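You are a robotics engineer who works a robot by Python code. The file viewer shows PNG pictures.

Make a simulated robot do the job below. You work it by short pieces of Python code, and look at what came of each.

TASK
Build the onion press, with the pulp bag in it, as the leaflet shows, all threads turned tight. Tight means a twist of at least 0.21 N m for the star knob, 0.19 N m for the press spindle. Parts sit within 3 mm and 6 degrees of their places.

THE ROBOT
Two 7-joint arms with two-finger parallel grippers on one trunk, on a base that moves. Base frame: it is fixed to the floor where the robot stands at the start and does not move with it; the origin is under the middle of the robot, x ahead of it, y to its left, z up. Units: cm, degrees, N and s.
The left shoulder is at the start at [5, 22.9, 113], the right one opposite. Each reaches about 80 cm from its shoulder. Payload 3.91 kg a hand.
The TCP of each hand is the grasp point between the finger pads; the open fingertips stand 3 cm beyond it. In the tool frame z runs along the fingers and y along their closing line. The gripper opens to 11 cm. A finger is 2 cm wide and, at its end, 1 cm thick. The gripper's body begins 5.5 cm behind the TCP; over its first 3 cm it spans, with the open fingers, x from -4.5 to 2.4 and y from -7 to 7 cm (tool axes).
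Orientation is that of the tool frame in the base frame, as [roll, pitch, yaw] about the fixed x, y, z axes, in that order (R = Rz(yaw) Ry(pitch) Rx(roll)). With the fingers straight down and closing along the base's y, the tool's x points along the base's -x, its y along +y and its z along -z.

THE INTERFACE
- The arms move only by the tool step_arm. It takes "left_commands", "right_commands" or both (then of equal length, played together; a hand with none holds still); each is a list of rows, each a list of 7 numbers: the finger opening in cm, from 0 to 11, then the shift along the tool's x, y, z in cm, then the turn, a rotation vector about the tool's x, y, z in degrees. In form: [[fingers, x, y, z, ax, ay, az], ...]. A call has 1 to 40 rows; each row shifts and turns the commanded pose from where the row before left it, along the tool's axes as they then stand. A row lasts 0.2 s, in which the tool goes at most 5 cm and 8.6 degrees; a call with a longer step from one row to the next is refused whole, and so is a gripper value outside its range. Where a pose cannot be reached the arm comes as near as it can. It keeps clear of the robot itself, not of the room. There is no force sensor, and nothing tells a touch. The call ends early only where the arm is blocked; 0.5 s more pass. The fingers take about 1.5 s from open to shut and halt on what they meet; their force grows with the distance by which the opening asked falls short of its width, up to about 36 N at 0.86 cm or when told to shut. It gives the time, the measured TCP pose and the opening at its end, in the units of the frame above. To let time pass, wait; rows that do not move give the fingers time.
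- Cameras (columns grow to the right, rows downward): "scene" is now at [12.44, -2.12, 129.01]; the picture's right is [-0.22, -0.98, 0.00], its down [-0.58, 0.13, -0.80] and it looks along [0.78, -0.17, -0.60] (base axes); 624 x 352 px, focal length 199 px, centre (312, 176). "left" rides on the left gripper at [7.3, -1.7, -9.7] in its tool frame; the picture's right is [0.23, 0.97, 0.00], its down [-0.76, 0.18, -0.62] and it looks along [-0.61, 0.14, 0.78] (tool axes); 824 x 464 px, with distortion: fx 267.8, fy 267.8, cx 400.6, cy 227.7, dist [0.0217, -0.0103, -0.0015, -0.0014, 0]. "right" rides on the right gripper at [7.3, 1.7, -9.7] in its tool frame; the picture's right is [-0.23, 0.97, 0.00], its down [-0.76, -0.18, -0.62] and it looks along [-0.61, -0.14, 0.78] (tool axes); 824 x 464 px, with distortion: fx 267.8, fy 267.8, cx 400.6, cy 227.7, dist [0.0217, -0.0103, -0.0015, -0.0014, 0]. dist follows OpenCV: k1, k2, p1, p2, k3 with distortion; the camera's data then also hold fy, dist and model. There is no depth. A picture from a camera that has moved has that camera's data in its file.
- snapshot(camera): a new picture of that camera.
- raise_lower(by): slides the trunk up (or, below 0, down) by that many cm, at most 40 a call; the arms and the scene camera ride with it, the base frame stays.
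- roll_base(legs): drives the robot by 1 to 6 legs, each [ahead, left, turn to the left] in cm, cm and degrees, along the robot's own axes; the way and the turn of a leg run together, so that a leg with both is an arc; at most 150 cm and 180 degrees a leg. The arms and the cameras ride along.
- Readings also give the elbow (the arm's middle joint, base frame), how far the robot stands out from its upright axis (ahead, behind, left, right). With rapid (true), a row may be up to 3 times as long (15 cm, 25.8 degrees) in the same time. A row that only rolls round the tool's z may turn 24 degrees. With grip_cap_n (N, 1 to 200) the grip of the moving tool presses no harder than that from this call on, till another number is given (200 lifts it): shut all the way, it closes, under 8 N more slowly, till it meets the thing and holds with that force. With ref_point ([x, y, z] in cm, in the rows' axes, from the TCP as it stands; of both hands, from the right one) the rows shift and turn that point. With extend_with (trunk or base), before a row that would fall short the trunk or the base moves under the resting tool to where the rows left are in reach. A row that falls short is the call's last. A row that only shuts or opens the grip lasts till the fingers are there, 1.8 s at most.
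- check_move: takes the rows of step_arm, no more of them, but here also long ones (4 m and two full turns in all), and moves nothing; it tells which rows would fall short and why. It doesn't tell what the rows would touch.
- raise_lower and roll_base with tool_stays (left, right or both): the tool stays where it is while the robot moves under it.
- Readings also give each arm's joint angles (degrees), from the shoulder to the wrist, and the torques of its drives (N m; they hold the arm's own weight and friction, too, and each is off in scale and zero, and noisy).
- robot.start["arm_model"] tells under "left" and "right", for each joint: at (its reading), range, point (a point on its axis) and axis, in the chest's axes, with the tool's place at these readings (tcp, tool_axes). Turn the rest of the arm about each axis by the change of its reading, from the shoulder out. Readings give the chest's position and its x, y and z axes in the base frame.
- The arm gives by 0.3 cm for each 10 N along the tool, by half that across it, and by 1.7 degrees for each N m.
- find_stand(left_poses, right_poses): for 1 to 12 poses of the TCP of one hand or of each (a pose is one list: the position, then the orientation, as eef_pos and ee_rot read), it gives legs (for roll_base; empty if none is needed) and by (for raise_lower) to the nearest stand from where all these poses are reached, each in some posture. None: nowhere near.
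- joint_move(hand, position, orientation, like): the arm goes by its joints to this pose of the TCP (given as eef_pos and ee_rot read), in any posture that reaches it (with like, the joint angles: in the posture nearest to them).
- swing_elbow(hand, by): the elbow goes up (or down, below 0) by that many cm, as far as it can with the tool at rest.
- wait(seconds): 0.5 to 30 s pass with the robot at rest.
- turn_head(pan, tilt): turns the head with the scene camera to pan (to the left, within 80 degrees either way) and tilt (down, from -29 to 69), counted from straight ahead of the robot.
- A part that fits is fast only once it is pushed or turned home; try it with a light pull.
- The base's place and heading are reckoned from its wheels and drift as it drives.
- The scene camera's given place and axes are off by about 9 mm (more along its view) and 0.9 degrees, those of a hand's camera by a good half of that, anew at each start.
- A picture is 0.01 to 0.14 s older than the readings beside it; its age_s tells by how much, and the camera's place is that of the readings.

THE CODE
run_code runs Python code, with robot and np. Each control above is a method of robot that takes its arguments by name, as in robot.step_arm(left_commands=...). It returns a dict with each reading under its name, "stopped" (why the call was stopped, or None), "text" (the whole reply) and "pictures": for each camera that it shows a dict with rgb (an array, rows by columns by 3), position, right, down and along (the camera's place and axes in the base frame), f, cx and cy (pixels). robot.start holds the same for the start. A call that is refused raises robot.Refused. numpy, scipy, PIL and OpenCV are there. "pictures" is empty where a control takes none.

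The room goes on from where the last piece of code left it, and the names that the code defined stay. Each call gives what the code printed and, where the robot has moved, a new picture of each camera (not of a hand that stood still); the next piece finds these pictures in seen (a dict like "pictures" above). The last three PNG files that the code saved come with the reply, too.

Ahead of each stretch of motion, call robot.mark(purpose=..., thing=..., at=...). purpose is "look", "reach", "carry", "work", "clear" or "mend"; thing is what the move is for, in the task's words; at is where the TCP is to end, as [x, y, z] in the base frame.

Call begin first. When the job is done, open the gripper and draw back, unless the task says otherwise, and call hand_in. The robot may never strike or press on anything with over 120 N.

Request:
begin()

```text
The code runs in /workdir/runs/start0.
time: 0.0
left_eef_pos: [39.94, 12.19, 117.17]
left_ee_rot: [-180.0, 0.0, -179.9]
left_finger_gap: 11.02
left_joint angles: [123.8, 33.5, -90.2, 97.6, -59.0, 103.9, -112.0]
left_joint torques: [11.96, -0.81, 6.0, -1.91, 0.08, -0.01, -0.09]
left_elbow: [27.84, 38.26, 127.93]
right_eef_pos: [25.17, -14.15, 122.02]
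right_ee_rot: [-180.0, 0.0, -180.0]
right_finger_gap: 11.02
right_joint angles: [121.2, 38.3, -62.9, 116.3, -42.8, 115.2, -84.5]
right_joint torques: [7.51, -1.09, 2.95, -3.41, -0.04, -0.05, -0.03]
right_elbow: [25.73, -40.75, 127.23]
trunk travel left (down, up): [-35.0, 15.3]
robot x, y, heading: [-0.3, 0.14, 0.3]
stands out: [44.4, 29.5, 44.2, 47.6]
chest position: [-0.09, -0.05, 112.96]
chest axes: [[1.0, 0.0, 0.0], [0.0, 1.0, 0.0], [0.0, 0.0, 1.0]]
head pan, tilt: [-12.6, 36.6]
at 0 s; pictures: scene, right, left
```

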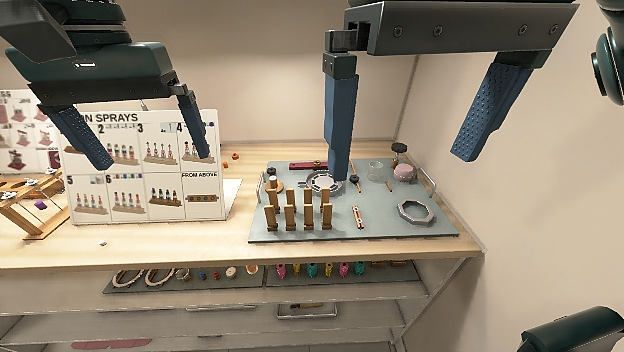

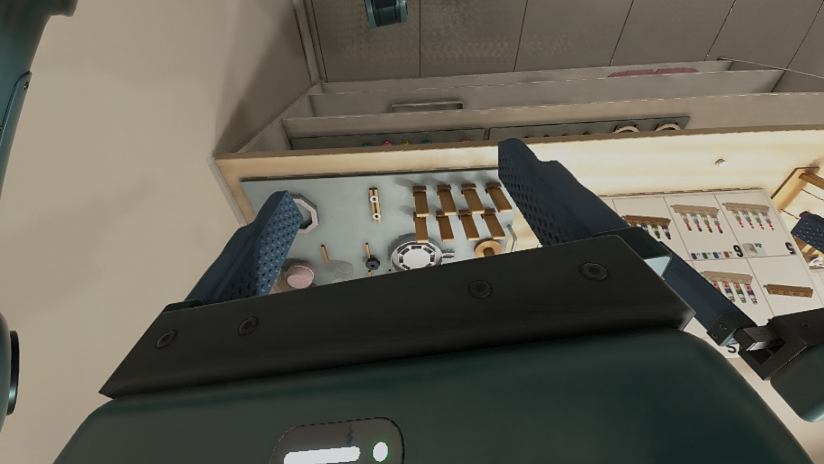

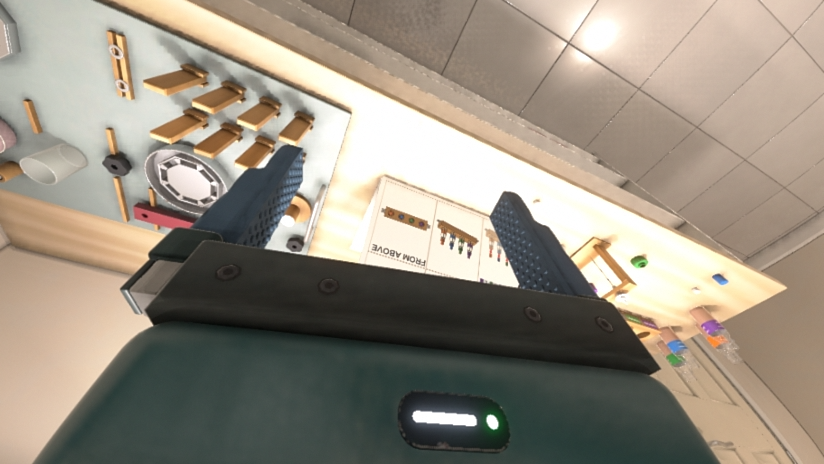

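```python
from PIL import Image
import cv2, json
st=robot.start
for k,v in st.items():
    if k not in('pictures','text'): print(k,v)
for k,p in st['pictures'].items():
    print(k,{a:b for a,b in p.items() if a!='rgb'})
def crop(p,box,s,name):
    im=Image.fromarray(p['rgb'] if isinstance(p,dict) else p).crop(box)
    im=im.resize((int(im.width*s),int(im.height*s)),Image.BICUBIC); im.save(name)
crop(st['pictures']['scene'],(0,60,480,300),3,'a.png')
crop(st['pictures']['left'],(0,0,400,300),3,'b.png')
```

```text
stopped None
time 0.0
left_eef_pos [39.94, 12.19, 117.17]
left_ee_rot [-180.0, 0.0, -179.9]
left_finger_gap 11.02
left_joint angles [123.8, 33.5, -90.2, 97.6, -59.0, 103.9, -112.0]
left_joint torques [11.96, -0.81, 6.0, -1.91, 0.08, -0.01, -0.09]
left_elbow [27.84, 38.26, 127.93]
right_eef_pos [25.17, -14.15, 122.02]
right_ee_rot [-180.0, 0.0, -180.0]
right_finger_gap 11.02
right_joint angles [121.2, 38.3, -62.9, 116.3, -42.8, 115.2, -84.5]
right_joint torques [7.51, -1.09, 2.95, -3.41, -0.04, -0.05, -0.03]
right_elbow [25.73, -40.75, 127.23]
trunk travel left (down, up) [-35.0, 15.3]
robot x, y, heading [-0.3, 0.14, 0.3]
stands out [44.4, 29.5, 44.2, 47.6]
chest position [-0.09, -0.05, 112.96]
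chest axes [[1.0, 0.0, 0.0], [0.0, 1.0, 0.0], [0.0, 0.0, 1.0]]
head pan, tilt [-12.6, 36.6]
arm_model {'left': {'at': [123.81, 33.49, -90.15, 97.56, -59.01, 103.91, -111.99], 'range': [[-66.0, 170.0], [-23.0, 147.0], [-147.0, 147.0], [2.0, 144.0], [-164.0, 164.0], [-115.0, 115.0], [-172.0, 172.0]], 'point': [[5.0, 16.46, 0.0], [5.0, 22.9, 0.0], [11.44, 28.03, 4.32], [27.4, 38.34, 15.0], [32.4, 30.58, 18.31], [39.84, 12.23, 23.23], [39.84, 12.23, 17.73]], 'axis': [[0.0, -1.0, 0.0], [-0.5565, 0.0, 0.8309], [-0.6929, -0.5518, -0.4641], [0.5553, 0.0022, -0.8317], [-0.3648, 0.8993, -0.2411], [0.9266, 0.376, 0.0006], [-0.0009, 0.0005, 1.0]], 'slides': [False, False, False, False, False, False, False], 'tcp': [39.86, 12.22, 4.23], 'tool_axes': [[-1.0, -0.0017, -0.0009], [-0.0017, 1.0, -0.0006], [0.0009, -0.0005, -1.0]]}, 'right': {'at': [121.17, 38.26, -62.89, 116.29, -42.83, 115.16, -84.52], 'range': [[-66.0, 170.0], [-23.0, 147.0], [-147.0, 147.0], [2.0, 144.0], [-164.0, 164.0], [-115.0, 115.0], [-172.0, 172.0]], 'point': [[5.0, -16.46, 0.0], [5.0, -22.9, 0.0], [11.25, -28.66, 3.78], [26.3, -40.7, 13.95], [26.88, -32.54, 19.36], [25.12, -14.16, 28.04], [25.12, -14.16, 22.54]], 'axis': [[0.0, -1.0, 0.0], [0.5177, 0.0, -0.8556], [0.6718, -0.6192, 0.4065], [-0.7022, -0.3579, 0.6155], [-0.0863, 0.9009, 0.4254], [-0.9954, -0.0955, 0.0003], [-0.0004, 0.0002, -1.0]], 'slides': [False, False, False, False, False, False, False], 'tcp': [25.12, -14.16, 9.04], 'tool_axes': [[-1.0, 0.0, 0.0004], [0.0, 1.0, 0.0002], [-0.0004, 0.0002, -1.0]]}}
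scene {'position': array([ 12.44,  -2.12, 129.01]), 'right': array([-0.2175, -0.9761,  0.    ]), 'down': array([-0.5816,  0.1296, -0.8031]), 'along': array([ 0.7839, -0.1747, -0.5958]), 'f': 198.8, 'cx': 312.0, 'cy': 176.0, 'age_s': 0.043}
right {'position': array([ 17.96, -12.56, 131.77]), 'right': array([2.269e-01, 9.740e-01, 1.000e-04]), 'down': array([ 0.7619, -0.1775,  0.6228]), 'along': array([ 0.6066, -0.1412, -0.7824]), 'f': 267.8, 'cx': 400.6, 'cy': 227.7, 'fy': 267.8, 'dist': array([ 0.0217, -0.0103, -0.0015, -0.0014,  0.    ]), 'model': 'radial', 'age_s': 0.047}
left {'position': array([ 32.66,  10.66, 126.98]), 'right': array([-0.2279,  0.9737,  0.001 ]), 'down': array([0.761 , 0.1774, 0.6241]), 'along': array([ 0.6074,  0.143 , -0.7814]), 'f': 267.8, 'cx': 400.6, 'cy': 227.7, 'fy': 267.8, 'dist': array([ 0.0217, -0.0103, -0.0015, -0.0014,  0.    ]), 'model': 'radial', 'age_s': 0.027}
at 0 s; pictures: a.png, b.png
```

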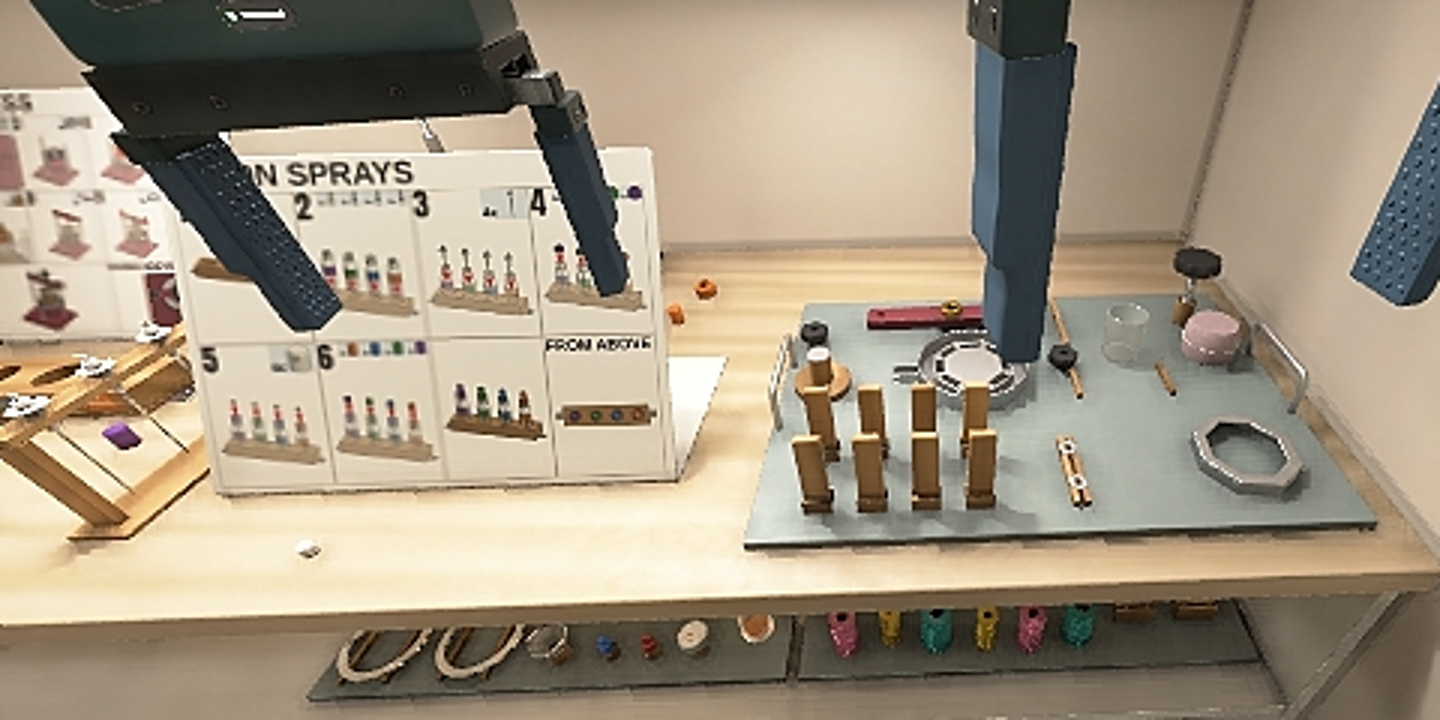

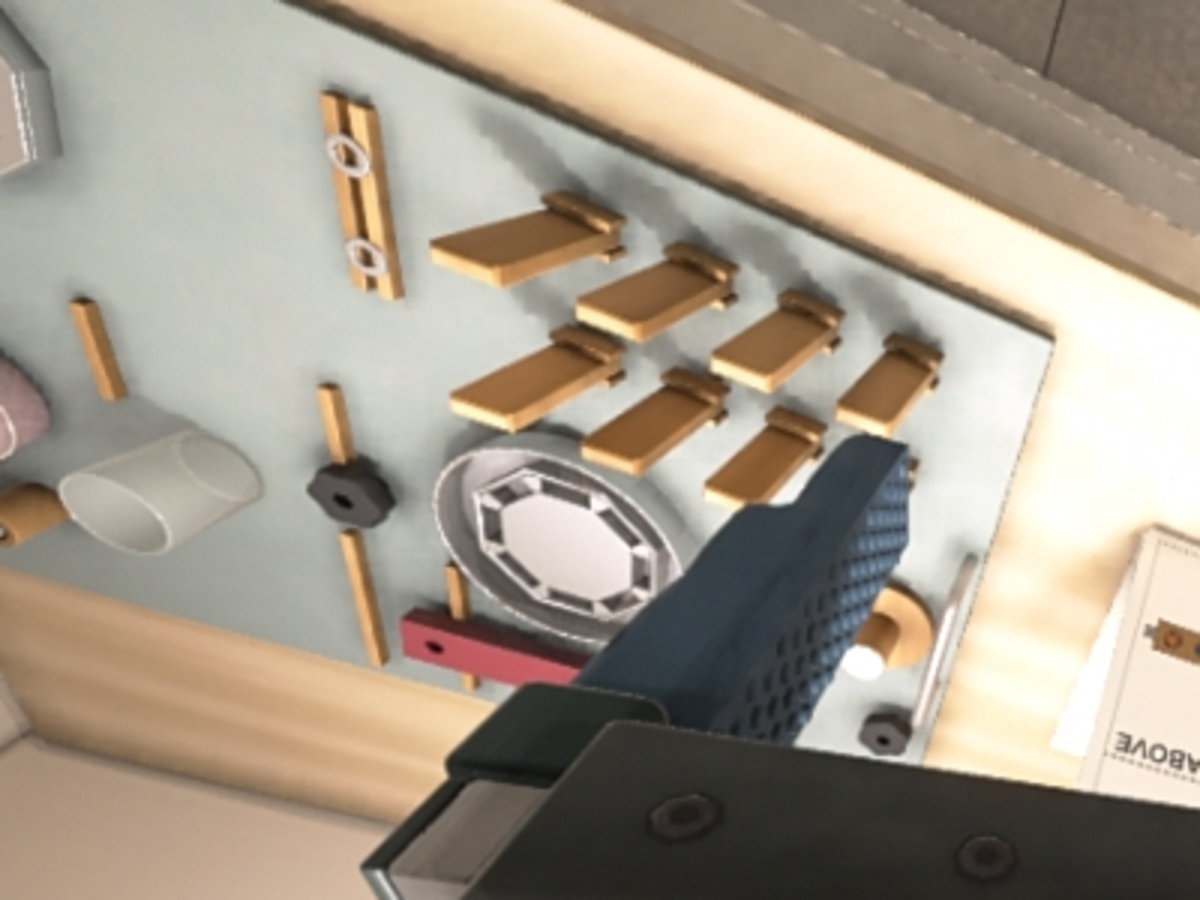

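```python
robot.mark(purpose="look",thing="leaflet",at=[39.9,12.2,117.2])
r=robot.turn_head(pan=40,tilt=28)
print(r['text'])
p=robot.snapshot(camera='scene')
print(p.keys()); 
p=p['pictures']['scene']
crop(p,(0,0,624,352),2.5,'a.png')
```

```text
time: 1.6
left_eef_pos: [39.94, 12.19, 117.17]
left_ee_rot: [-180.0, 0.1, -179.9]
left_finger_gap: 11.02
left_joint angles: [123.8, 33.5, -90.2, 97.6, -59.0, 103.9, -112.0]
left_joint torques: [12.31, -0.55, 5.94, -1.53, 0.03, -0.01, -0.08]
left_elbow: [27.84, 38.26, 127.93]
right_eef_pos: [25.17, -14.15, 122.02]
right_ee_rot: [-180.0, 0.0, -180.0]
right_finger_gap: 11.02
right_joint angles: [121.2, 38.3, -62.9, 116.3, -42.8, 115.2, -84.5]
right_joint torques: [7.42, -1.07, 2.98, -3.32, 0.0, -0.06, -0.04]
right_elbow: [25.73, -40.75, 127.23]
trunk travel left (down, up): [-35.0, 15.3]
robot x, y, heading: [-0.3, 0.14, 0.3]
stands out: [44.4, 29.5, 44.2, 47.6]
chest position: [-0.09, -0.05, 112.96]
chest axes: [[1.0, 0.0, 0.0], [0.0, 1.0, 0.0], [0.0, 0.0, 1.0]]
head pan, tilt: [39.9, 28.0]
dict_keys(['stopped', 'text', 'taken', 'pictures'])
at 2 s; pictures: scene, a.png
```

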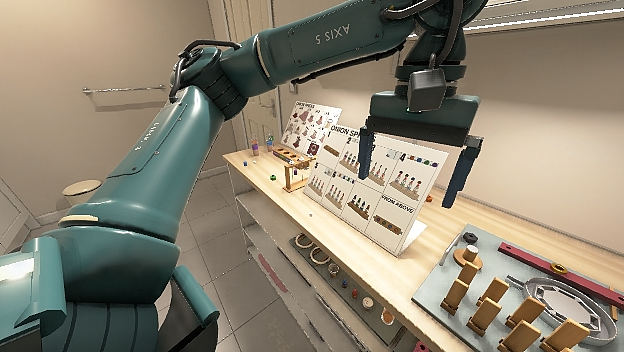

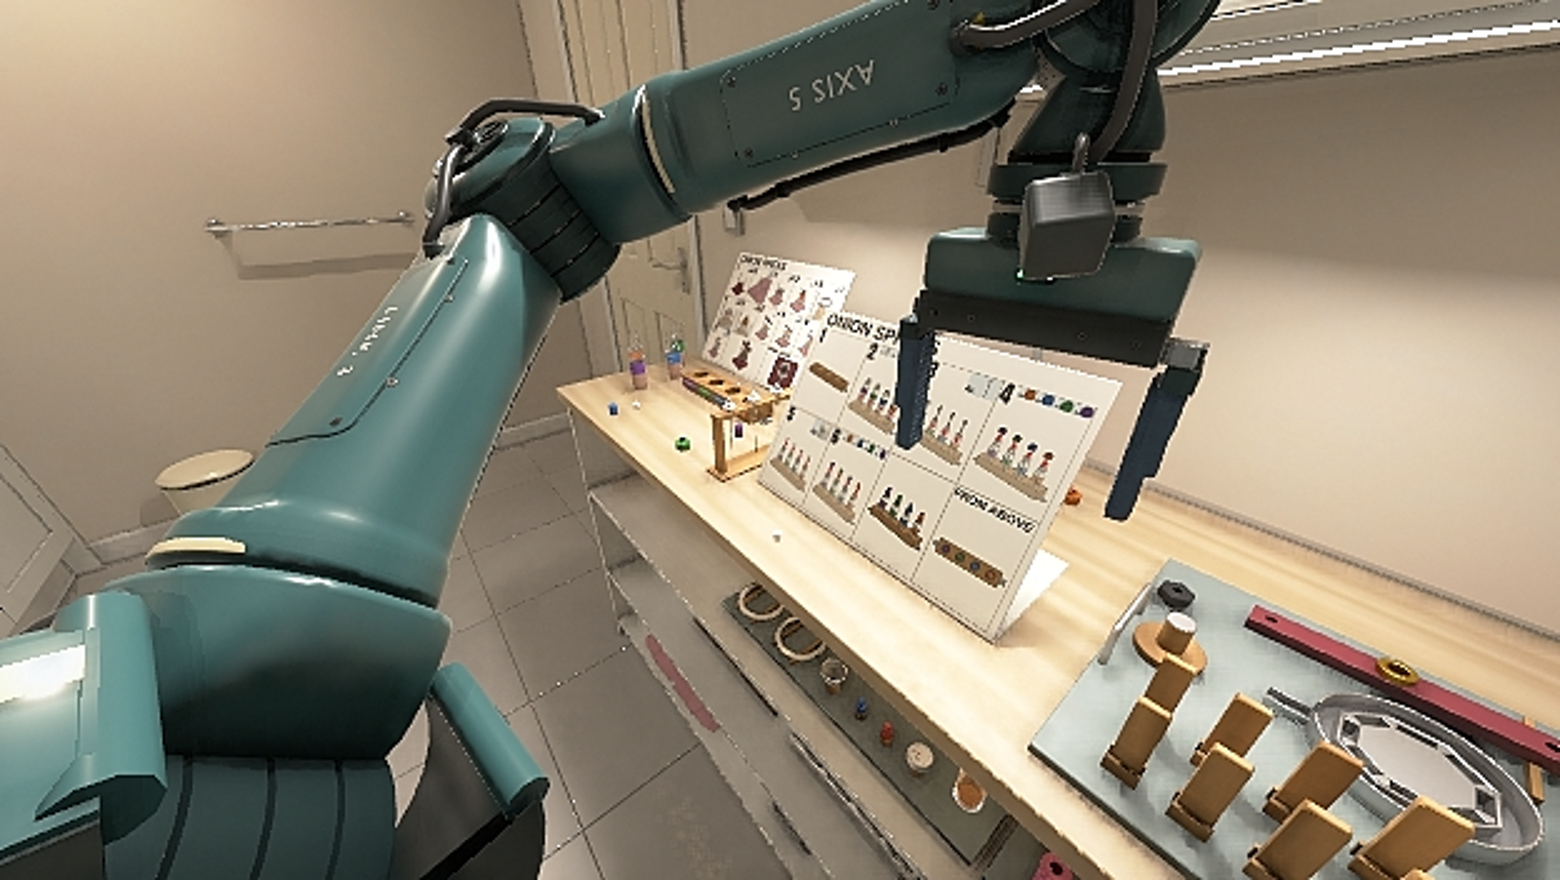

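```python
from scipy.spatial.transform import Rotation as Rot
def KD(p):
    K=np.array([[p['f'],0,p['cx']],[0,p.get('fy',p['f']),p['cy']],[0,0,1.]])
    return K,np.array(p.get('dist',np.zeros(5)),float)
def Rc(p):
    M=np.array([p['right'],p['down'],p['along']],float).T
    u,s,vt=np.linalg.svd(M); return u@vt
def ray(p,uv):
    K,D=KD(p)
    x=cv2.undistortPoints(np.array([[uv]],float),K,D)[0,0]
    d=Rc(p)@np.array([x[0],x[1],1]); return np.array(p['position'],float),d/np.linalg.norm(d)
def onz(p,uv,z):
    o,d=ray(p,uv); return o+d*(z-o[2])/d[2]
def proj(p,P):
    K,D=KD(p); P=np.atleast_2d(np.array(P,float))
    c=(P-np.array(p['position']))@Rc(p)
    return cv2.projectPoints(c,np.zeros(3),np.zeros(3),K,D)[0][:,0,:]
def tri(*obs):
    A=np.zeros((3,3));b=np.zeros(3)
    rs=[ray(p,uv) for p,uv in obs]
    for o,d in rs:
        M=np.eye(3)-np.outer(d,d);A+=M;b+=M@o
    X=np.linalg.solve(A,b)
    return X.round(2),[round(float(np.linalg.norm(np.cross(X-o,d))),2) for o,d in rs]
np.set_printoptions(precision=2,suppress=True,linewidth=150)
S0=st['pictures']['scene'];L0=st['pictures']['left'];R0=st['pictures']['right'];S1=p
print('tray FL',tri((S0,(248.3,242.3)),(L0,(351.7,111.7)),(S1,(1030/2.5,748/2.5))))
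print('tray FR',tri((S0,(458.5,235)),(R0,(241,180))))
print('spray leaflet FR',tri((S0,(226,220)),(L0,(384,176)),(S1,(995/2.5,641/2.5))))
print('spray leaflet FL',tri((S0,(72,224.5)),(S1,(758/2.5,483/2.5)),(R0,(763,189))))
print('white cap',tri((S0,(102.5,243)),(L0,(536,201)),(R0,(721,162)),(S1,(777/2.5,538/2.5))))
print('green',tri((L0,(640,262)),(S1,(683/2.5,444/2.5))))
print('bench FL',tri((L0,(786,288)),(S1,(557/2.5,388/2.5))))
print('bench FR',tri((S0,(484,253)),(R0,(214,157))))
crop(S1,(250,80,380,190),10,'a.png')
crop(R0,(200,40,824,300),2.5,'b.png')
crop(L0,(500,170,824,400),4,'c.png')
```

```text
tray FL (array([44.92,  6.52, 86.32]), [0.32, 0.2, 0.33])
tray FR (array([ 36.97, -49.8 ,  82.84]), [0.54, 0.54])
spray leaflet FR (array([53.8 , 12.83, 86.55]), [0.3, 0.13, 0.25])
spray leaflet FL (array([63.66, 55.92, 83.49]), [0.9, 0.27, 1.06])
white cap (array([53.85, 42.72, 84.3 ]), [1.03, 0.7, 0.86, 0.49])
green (array([63.93, 75.2 , 83.93]), [0.68, 0.68])
bench FL (array([ 65.43, 126.77,  81.57]), [0.83, 0.83])
bench FR (array([ 31.67, -53.23,  81.35]), [0.3, 0.3])
at 2 s; pictures: a.png, b.png, c.png
```

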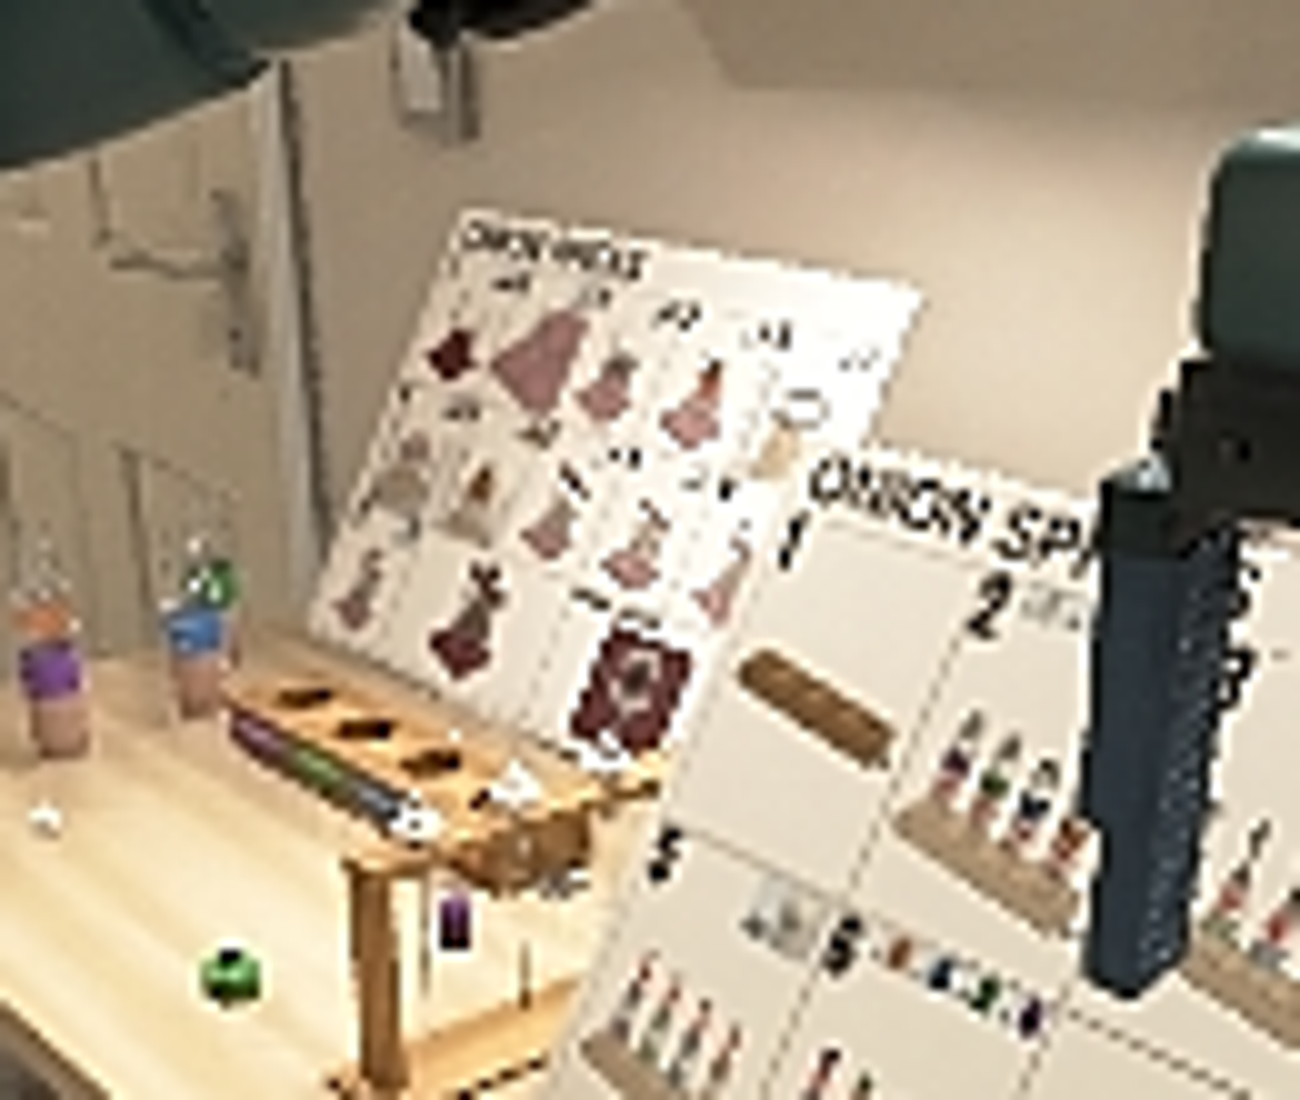

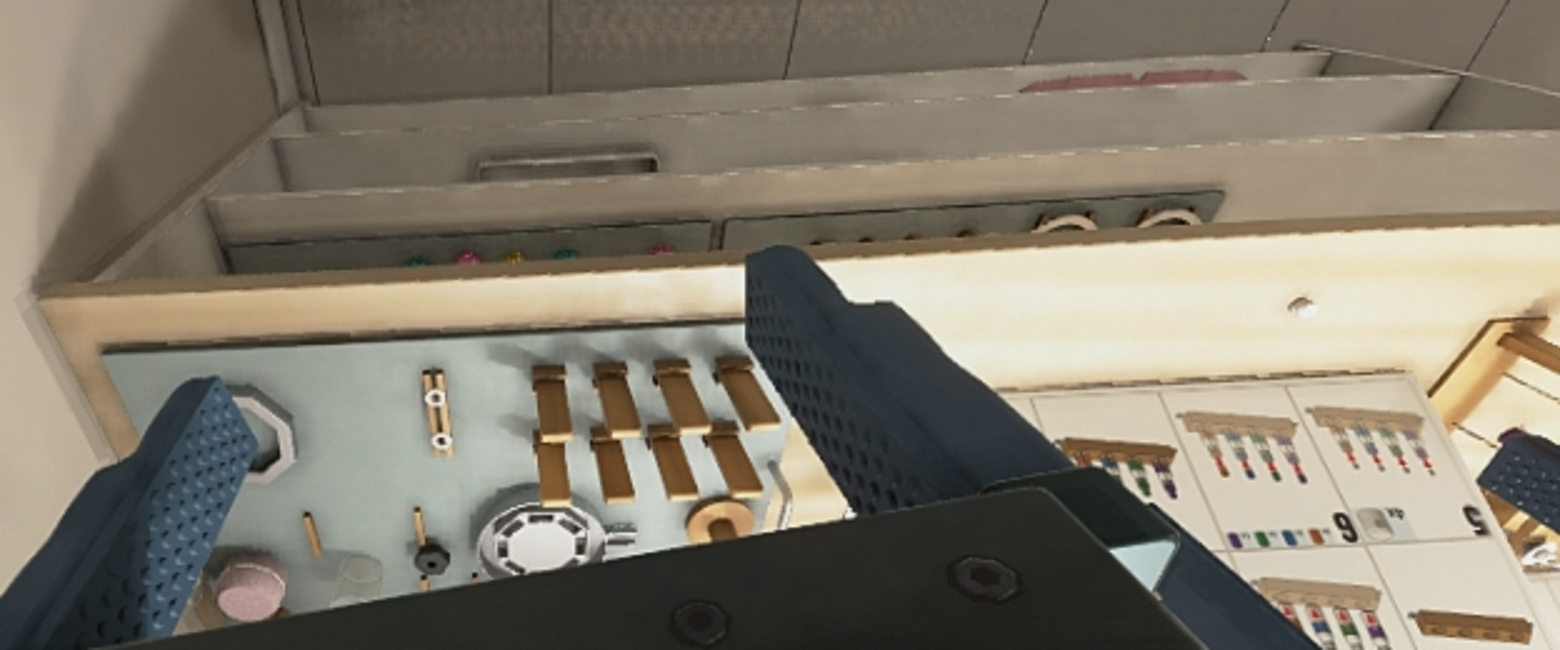

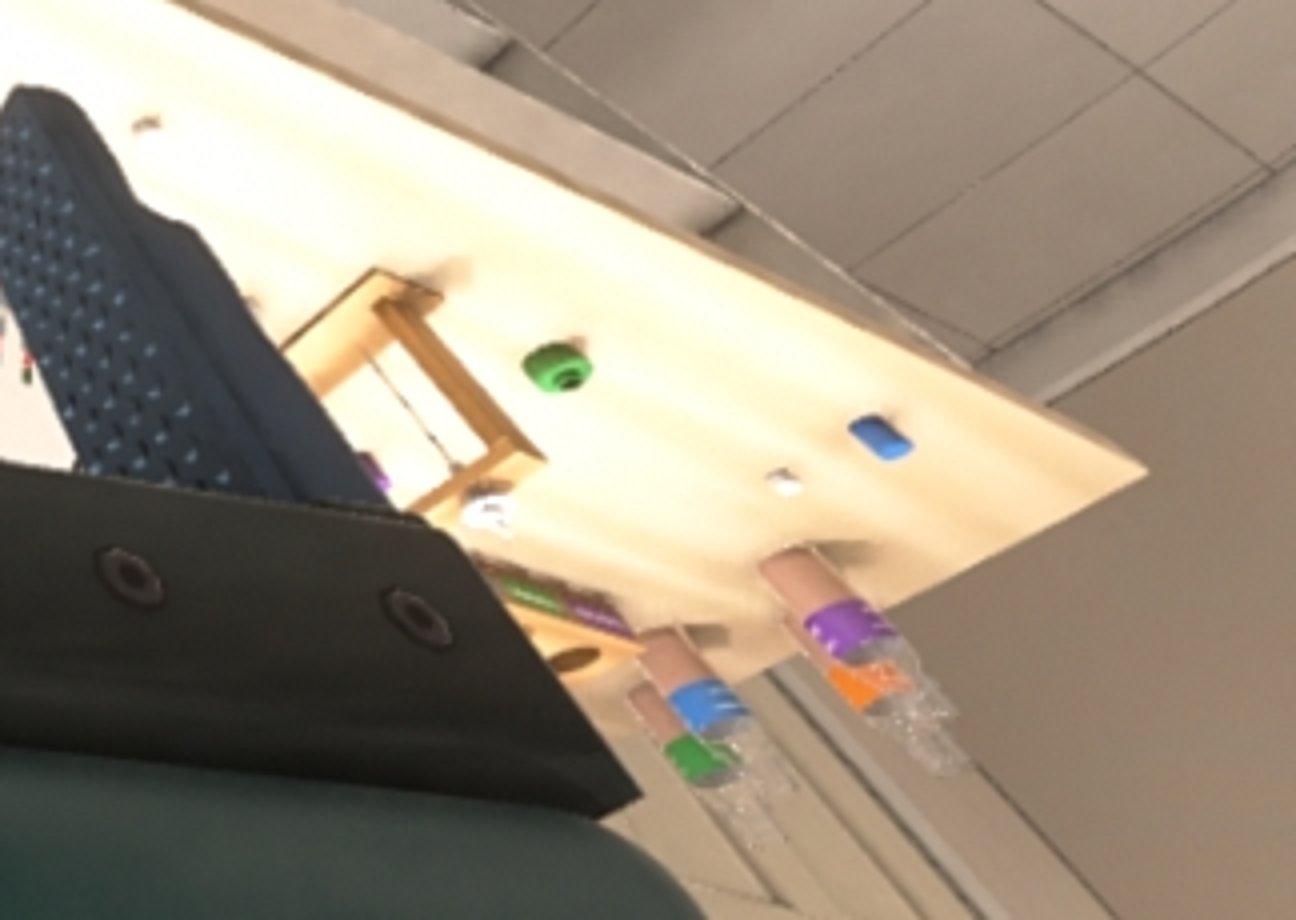

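```python
robot.mark(purpose="look",thing="press frame",at=[39.9,12.2,117.2])
r=robot.turn_head(pan=80,tilt=20)
S2=robot.snapshot(camera='scene')['pictures']['scene']
crop(S2,(0,0,624,352),2.5,'a.png')
```

```text
at 3 s; pictures: scene, a.png
```

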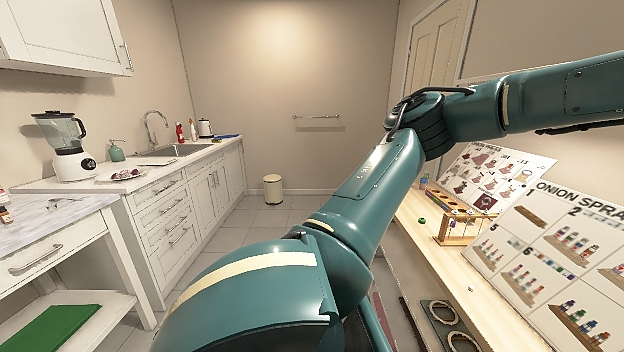

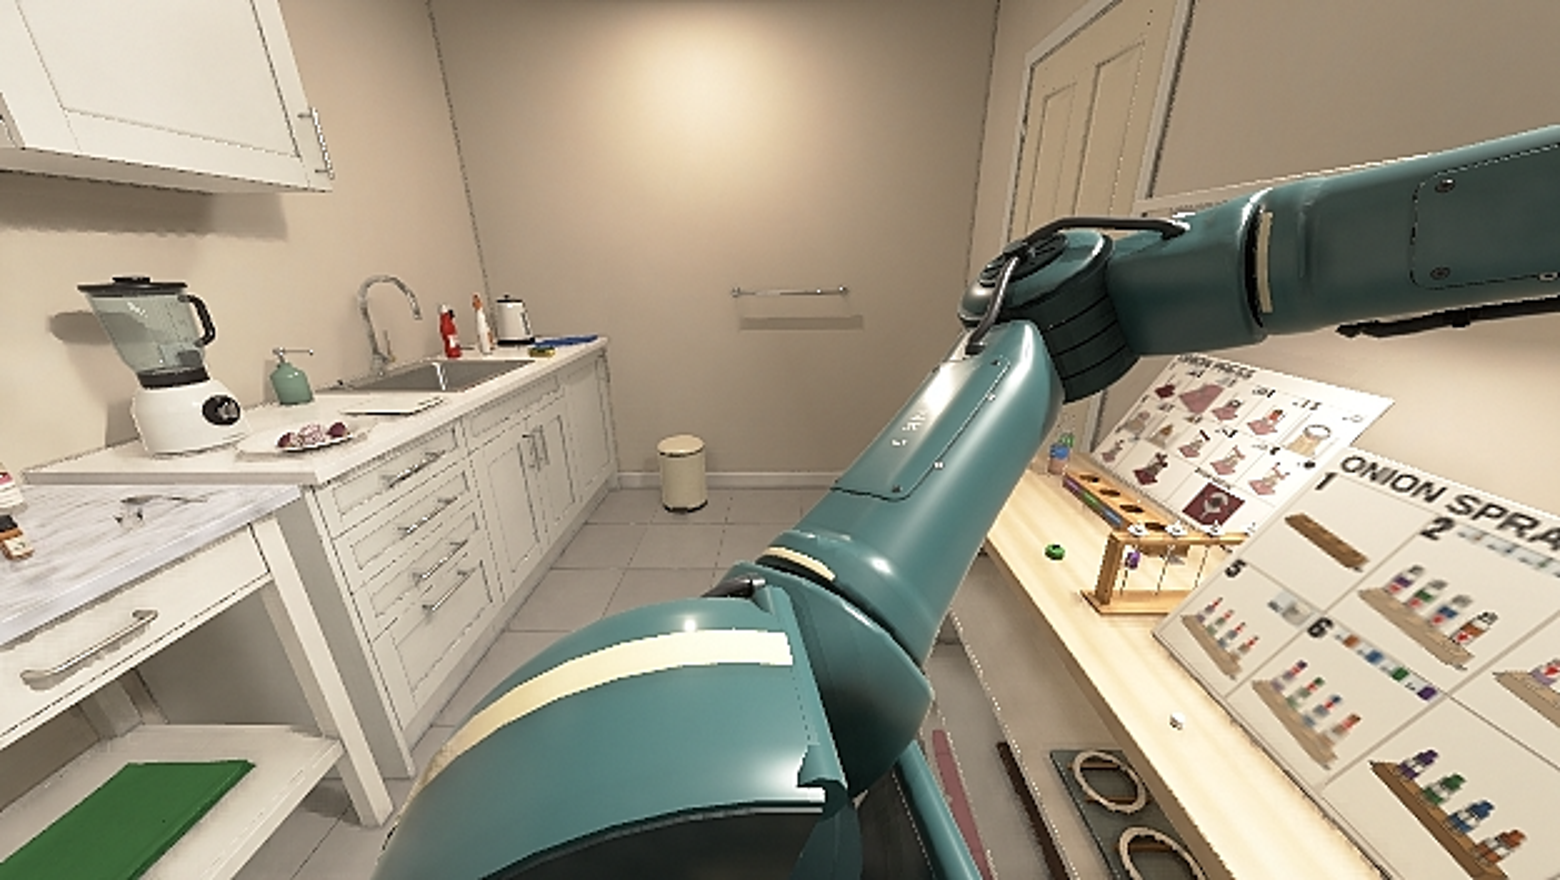

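```python
crop(S2,(340,220,500,352),8,'a.png')
crop(S1,(220,170,440,352),6,'b.png')
crop(S2,(420,130,570,240),9,'c.png')
print('leaflet TL',tri((S1,(296,101)),(S2,(1180/2.5,353/2.5))))
for nm,uv in dict(BL=(281,143),).items(): print(nm,onz(S1,uv,84))
print(onz(S2,(1090/2.5,456/2.5),84), onz(S2,(1232/2.5,540/2.5),84))
print('table corner',onz(S2,(300/2.5,487/2.5),84),'leg',onz(S2,(380/2.5,822/2.5),0),'counter',onz(S2,(615/2.5,488/2.5),0),onz(S2,(420/2.5,770/2.5),0),'bin',onz(S2,(685/2.5,512/2.5),0))
```

```text
leaflet TL (array([100.67,  94.11, 114.51]), [0.03, 0.03])
BL [102.71 112.77  84.  ]
[105.22 114.72  84.  ] [99.65 73.76 84.  ]
table corner [-83.84 129.1   84.  ] leg [-78.95 110.73   0.  ] counter [-46.89 301.54   0.  ] [-75.79 123.84   0.  ] bin [ -4.36 262.52   0.  ]
at 3 s; pictures: a.png, b.png, c.png
```

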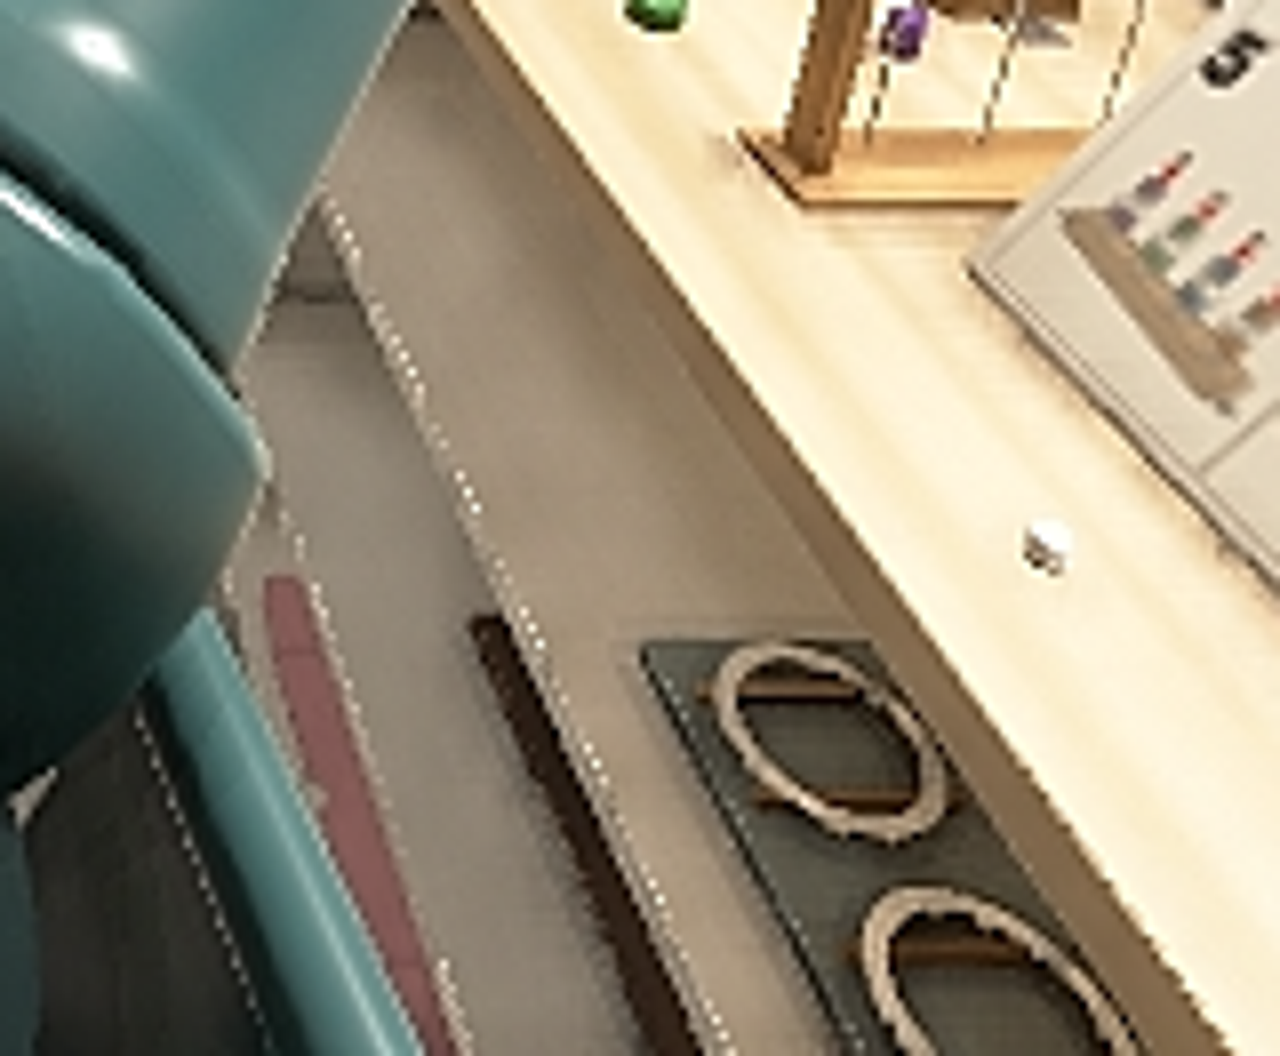

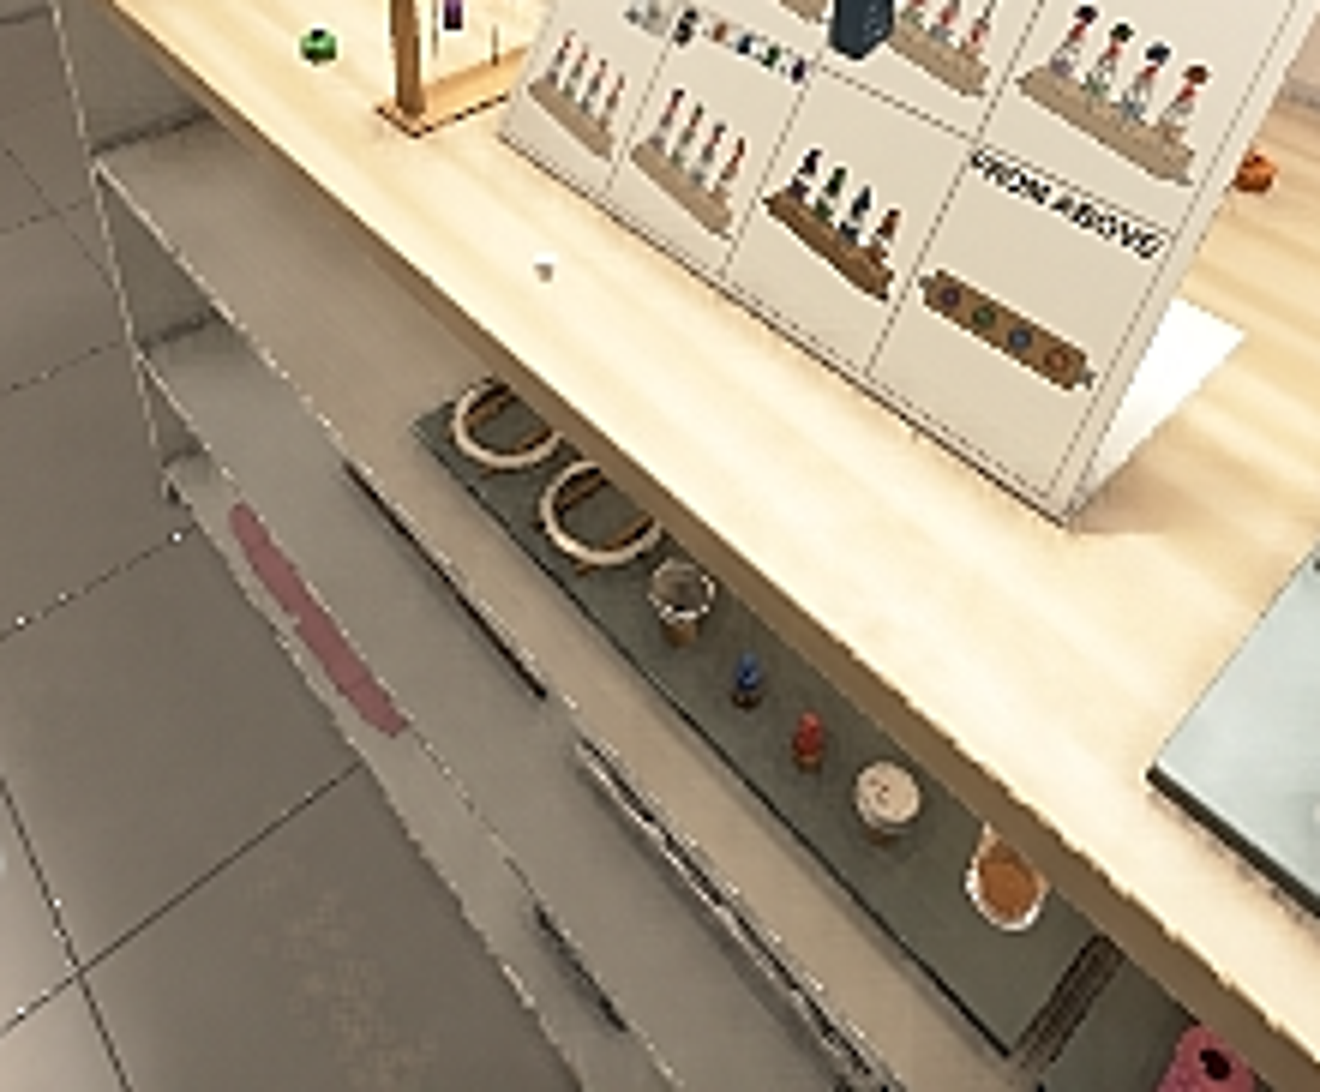

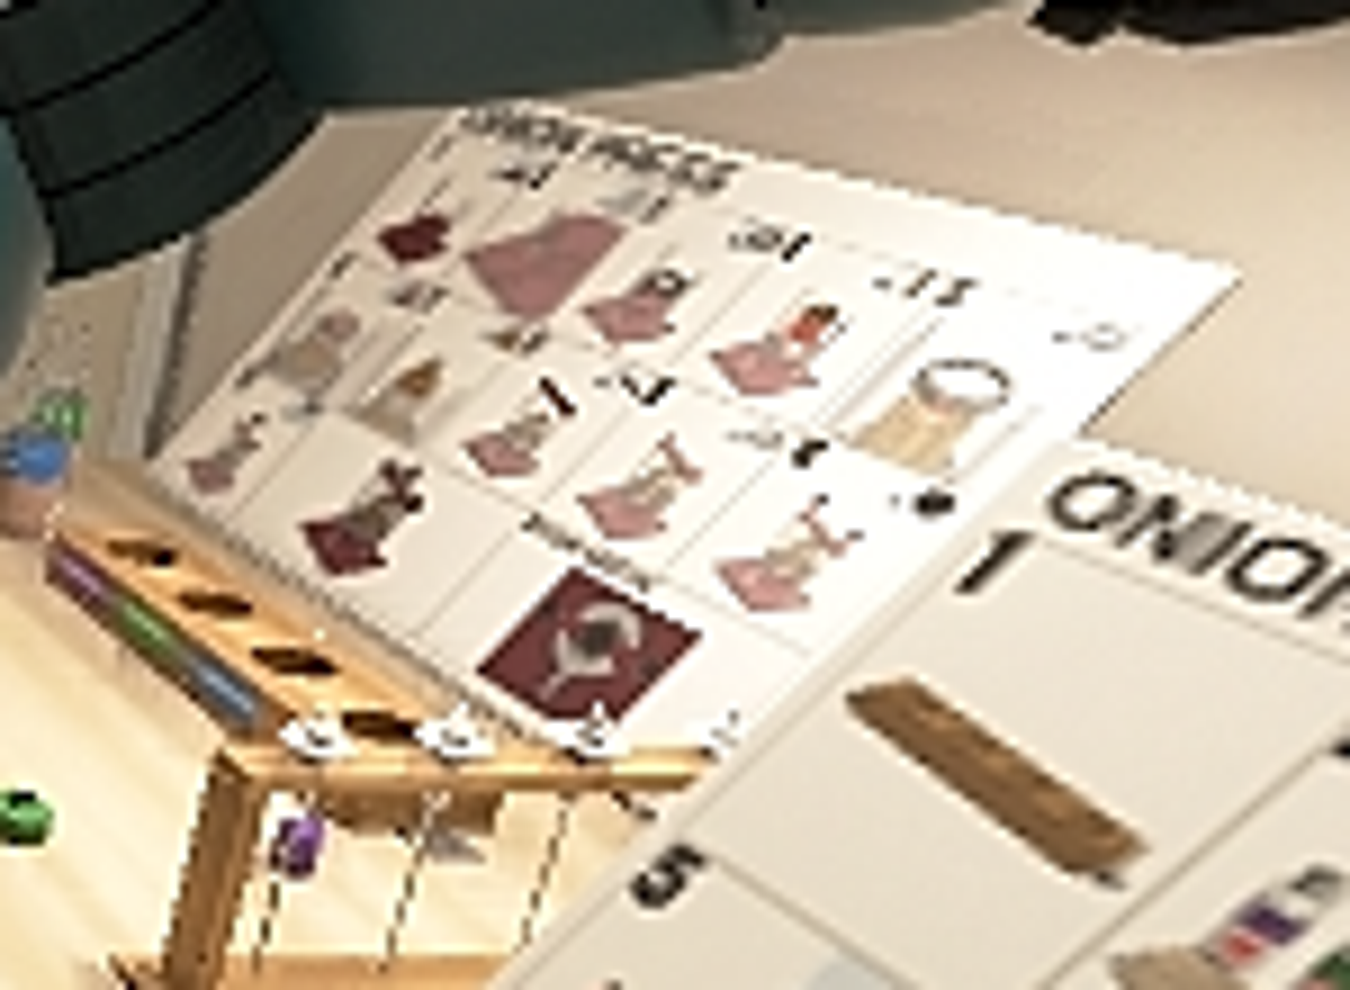

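```python
robot.mark(purpose="look",thing="leaflet",at=[56,89,117])
r=robot.roll_base(legs=[[5,85,-10.6]])
print(r['text'])
r=robot.turn_head(pan=0,tilt=28)
S3=robot.snapshot(camera='scene')['pictures']['scene']
crop(S3,(0,0,624,352),2.5,'a.png')
```

```text
time: 10.9
left_eef_pos: [54.05, 88.96, 117.26]
left_ee_rot: [179.9, 0.1, 170.0]
left_finger_gap: 11.02
left_joint angles: [123.8, 33.5, -90.2, 97.6, -59.0, 103.9, -112.0]
left_joint torques: [12.25, -0.98, 6.04, -1.76, 0.09, 0.01, -0.1]
left_elbow: [46.5, 116.99, 127.87]
right_eef_pos: [35.0, 65.55, 122.01]
right_ee_rot: [-179.9, 0.1, 169.9]
right_finger_gap: 11.02
right_joint angles: [121.2, 38.3, -62.9, 116.3, -42.8, 115.2, -84.5]
right_joint torques: [7.56, -0.93, 3.13, -3.13, -0.03, -0.07, -0.03]
right_elbow: [31.45, 38.98, 126.71]
trunk travel left (down, up): [-35.0, 15.3]
robot x, y, heading: [12.73, 83.87, -10.1]
stands out: [44.3, 29.5, 44.3, 47.6]
chest position: [12.68, 83.91, 113.05]
chest axes: [[0.9846, -0.1751, 0.0002], [0.1751, 0.9846, 0.0], [-0.0002, 0.0, 1.0]]
head pan, tilt: [80.0, 19.9]
at 13 s; pictures: scene, right, left, a.png
```

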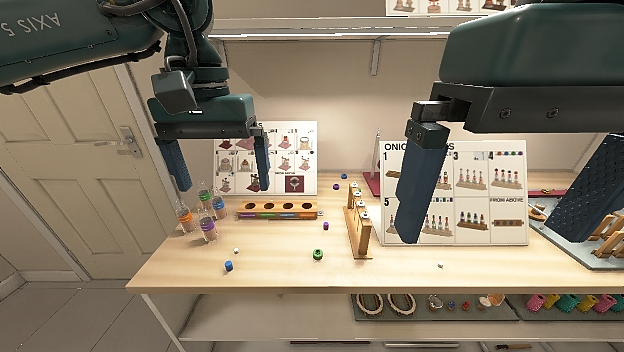

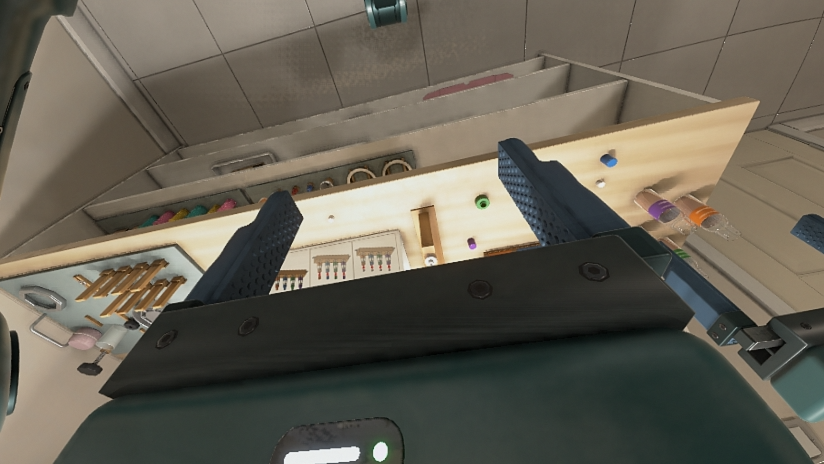

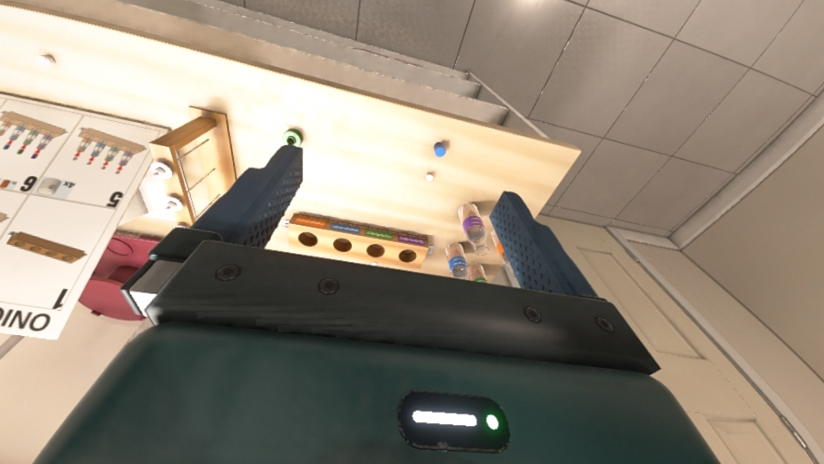

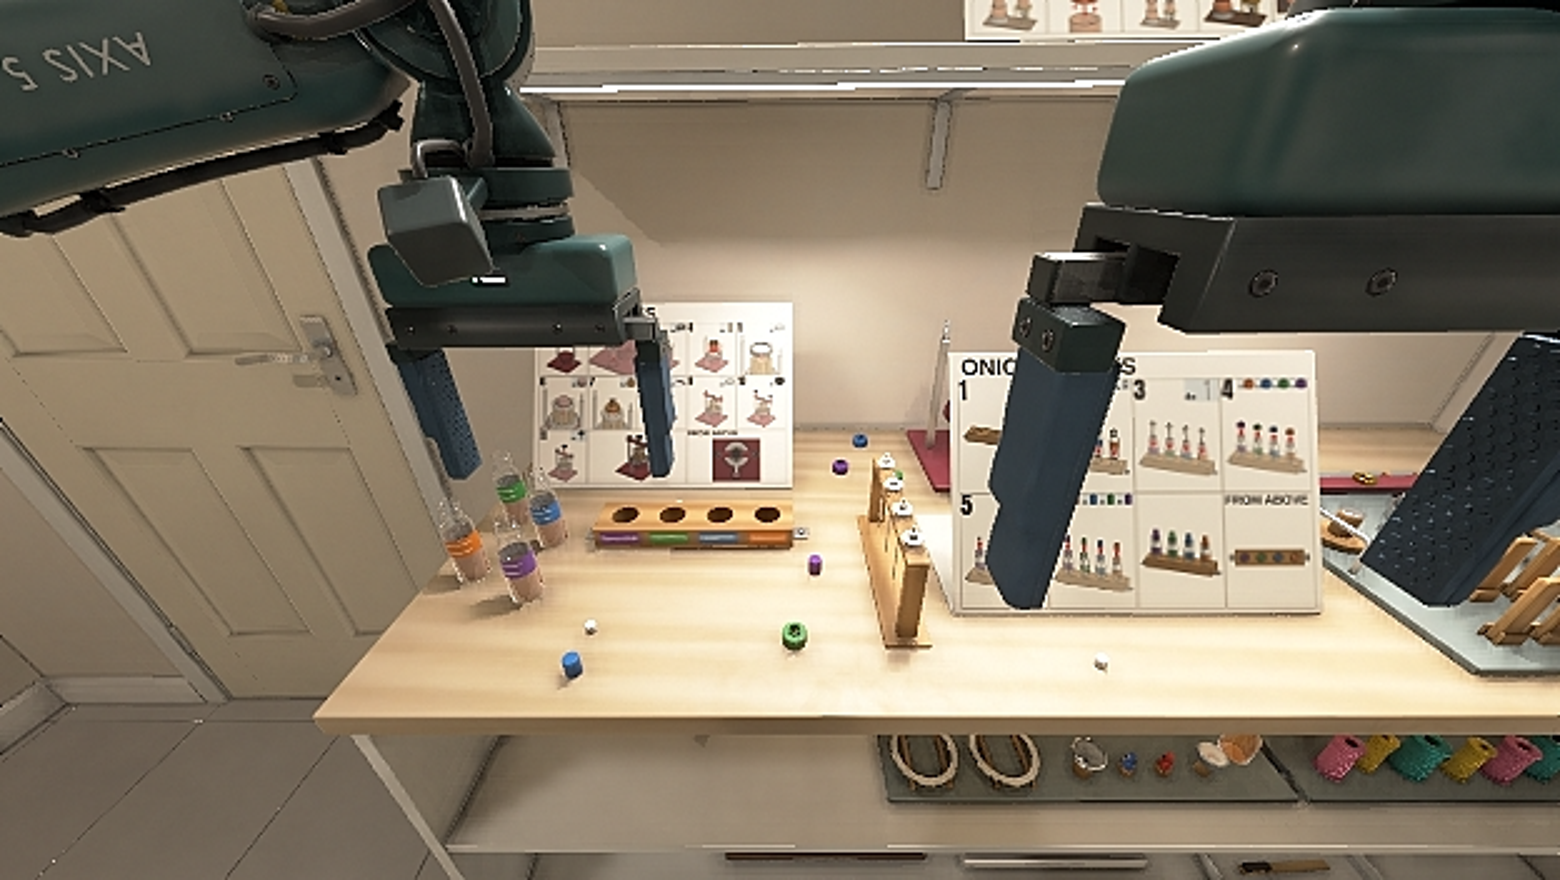

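```python
L3=seen['left'];R3=seen['right']
s=lambda u,v:(u/2.5,v/2.5)
print('leaflet TR',tri((S3,s(792,303)),(S2,(420+1240/9,130+273/9)),(S1,(250+92.2,80+29))))
print('leaflet BR',onz(S3,s(792,489),84),'BL',onz(S3,s(520,489),84))
print('green',tri((S3,s(794,634)),(L3,(293,137)),(R3,(482,202)),(L0,(640,262))))
print('blue',tri((S3,s(571,664)),(L3,(440,149)),(R3,(609,160)),(L0,(720,279))))
print('bench FL',tri((S3,s(315,717)),(L3,(581,151)),(R3,(759,101)),(L0,(786,288))))
print('spray TL',tri((S3,s(948,351)),(L3,(57,339)),(S2,(1342/2.5,448/2.5))))
print('spray TR',tri((S3,s(1315,351)),(S0,(217,109.3)),(S1,s(1121,380))))
print('spray BL',tri((S3,s(953,612)),(L3,(169,129)),(S0,(72,224.5)),(R3,(399,230))))
print('spray BR',tri((S3,s(1322,612)),(S0,(226,220)),(L0,(384,176))))
print('post top',tri((S3,s(947,322)),(S0,(141.5,99))))
print('base corner',onz(S3,s(906,431),85),onz(S3,s(937,489),85))
print('wall',onz(S3,s(850,428),84),onz(S0,(280,143),84))
crop(S3,(200,100,420,230),7,'a.png')
crop(L3,(0,150,240,380),5,'b.png')
```

```text
leaflet TR (array([106.87,  65.19, 112.16]), [0.18, 0.51, 0.43])
leaflet BR [94.12 67.45 84.  ] BL [102.09 112.45  84.  ]
green (array([63.05, 72.63, 84.94]), [0.97, 0.22, 0.72, 0.18])
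blue (array([63.72, 96.35, 84.6 ]), [1.02, 0.36, 0.67, 0.03])
bench FL (array([ 63.57, 120.84,  82.83]), [0.82, 0.38, 0.7, 0.35])
spray TL (array([ 77.78,  51.92, 111.63]), [0.71, 0.7, 0.17])
spray TR (array([ 69.65,  10.71, 112.15]), [0.39, 0.45, 0.26])
spray BL (array([62.33, 54.34, 85.79]), [0.73, 0.28, 0.45, 0.9])
spray BR (array([54.72, 13.13, 85.86]), [0.71, 0.42, 0.43])
post top (array([ 98.34,  41.75, 109.25]), [0.68, 0.68])
base corner [109.24  41.01  85.  ] [88.49 44.28 85.  ]
wall [114.42  51.07  84.  ] [101.53  -5.92  84.  ]
at 13 s; pictures: a.png, b.png
```

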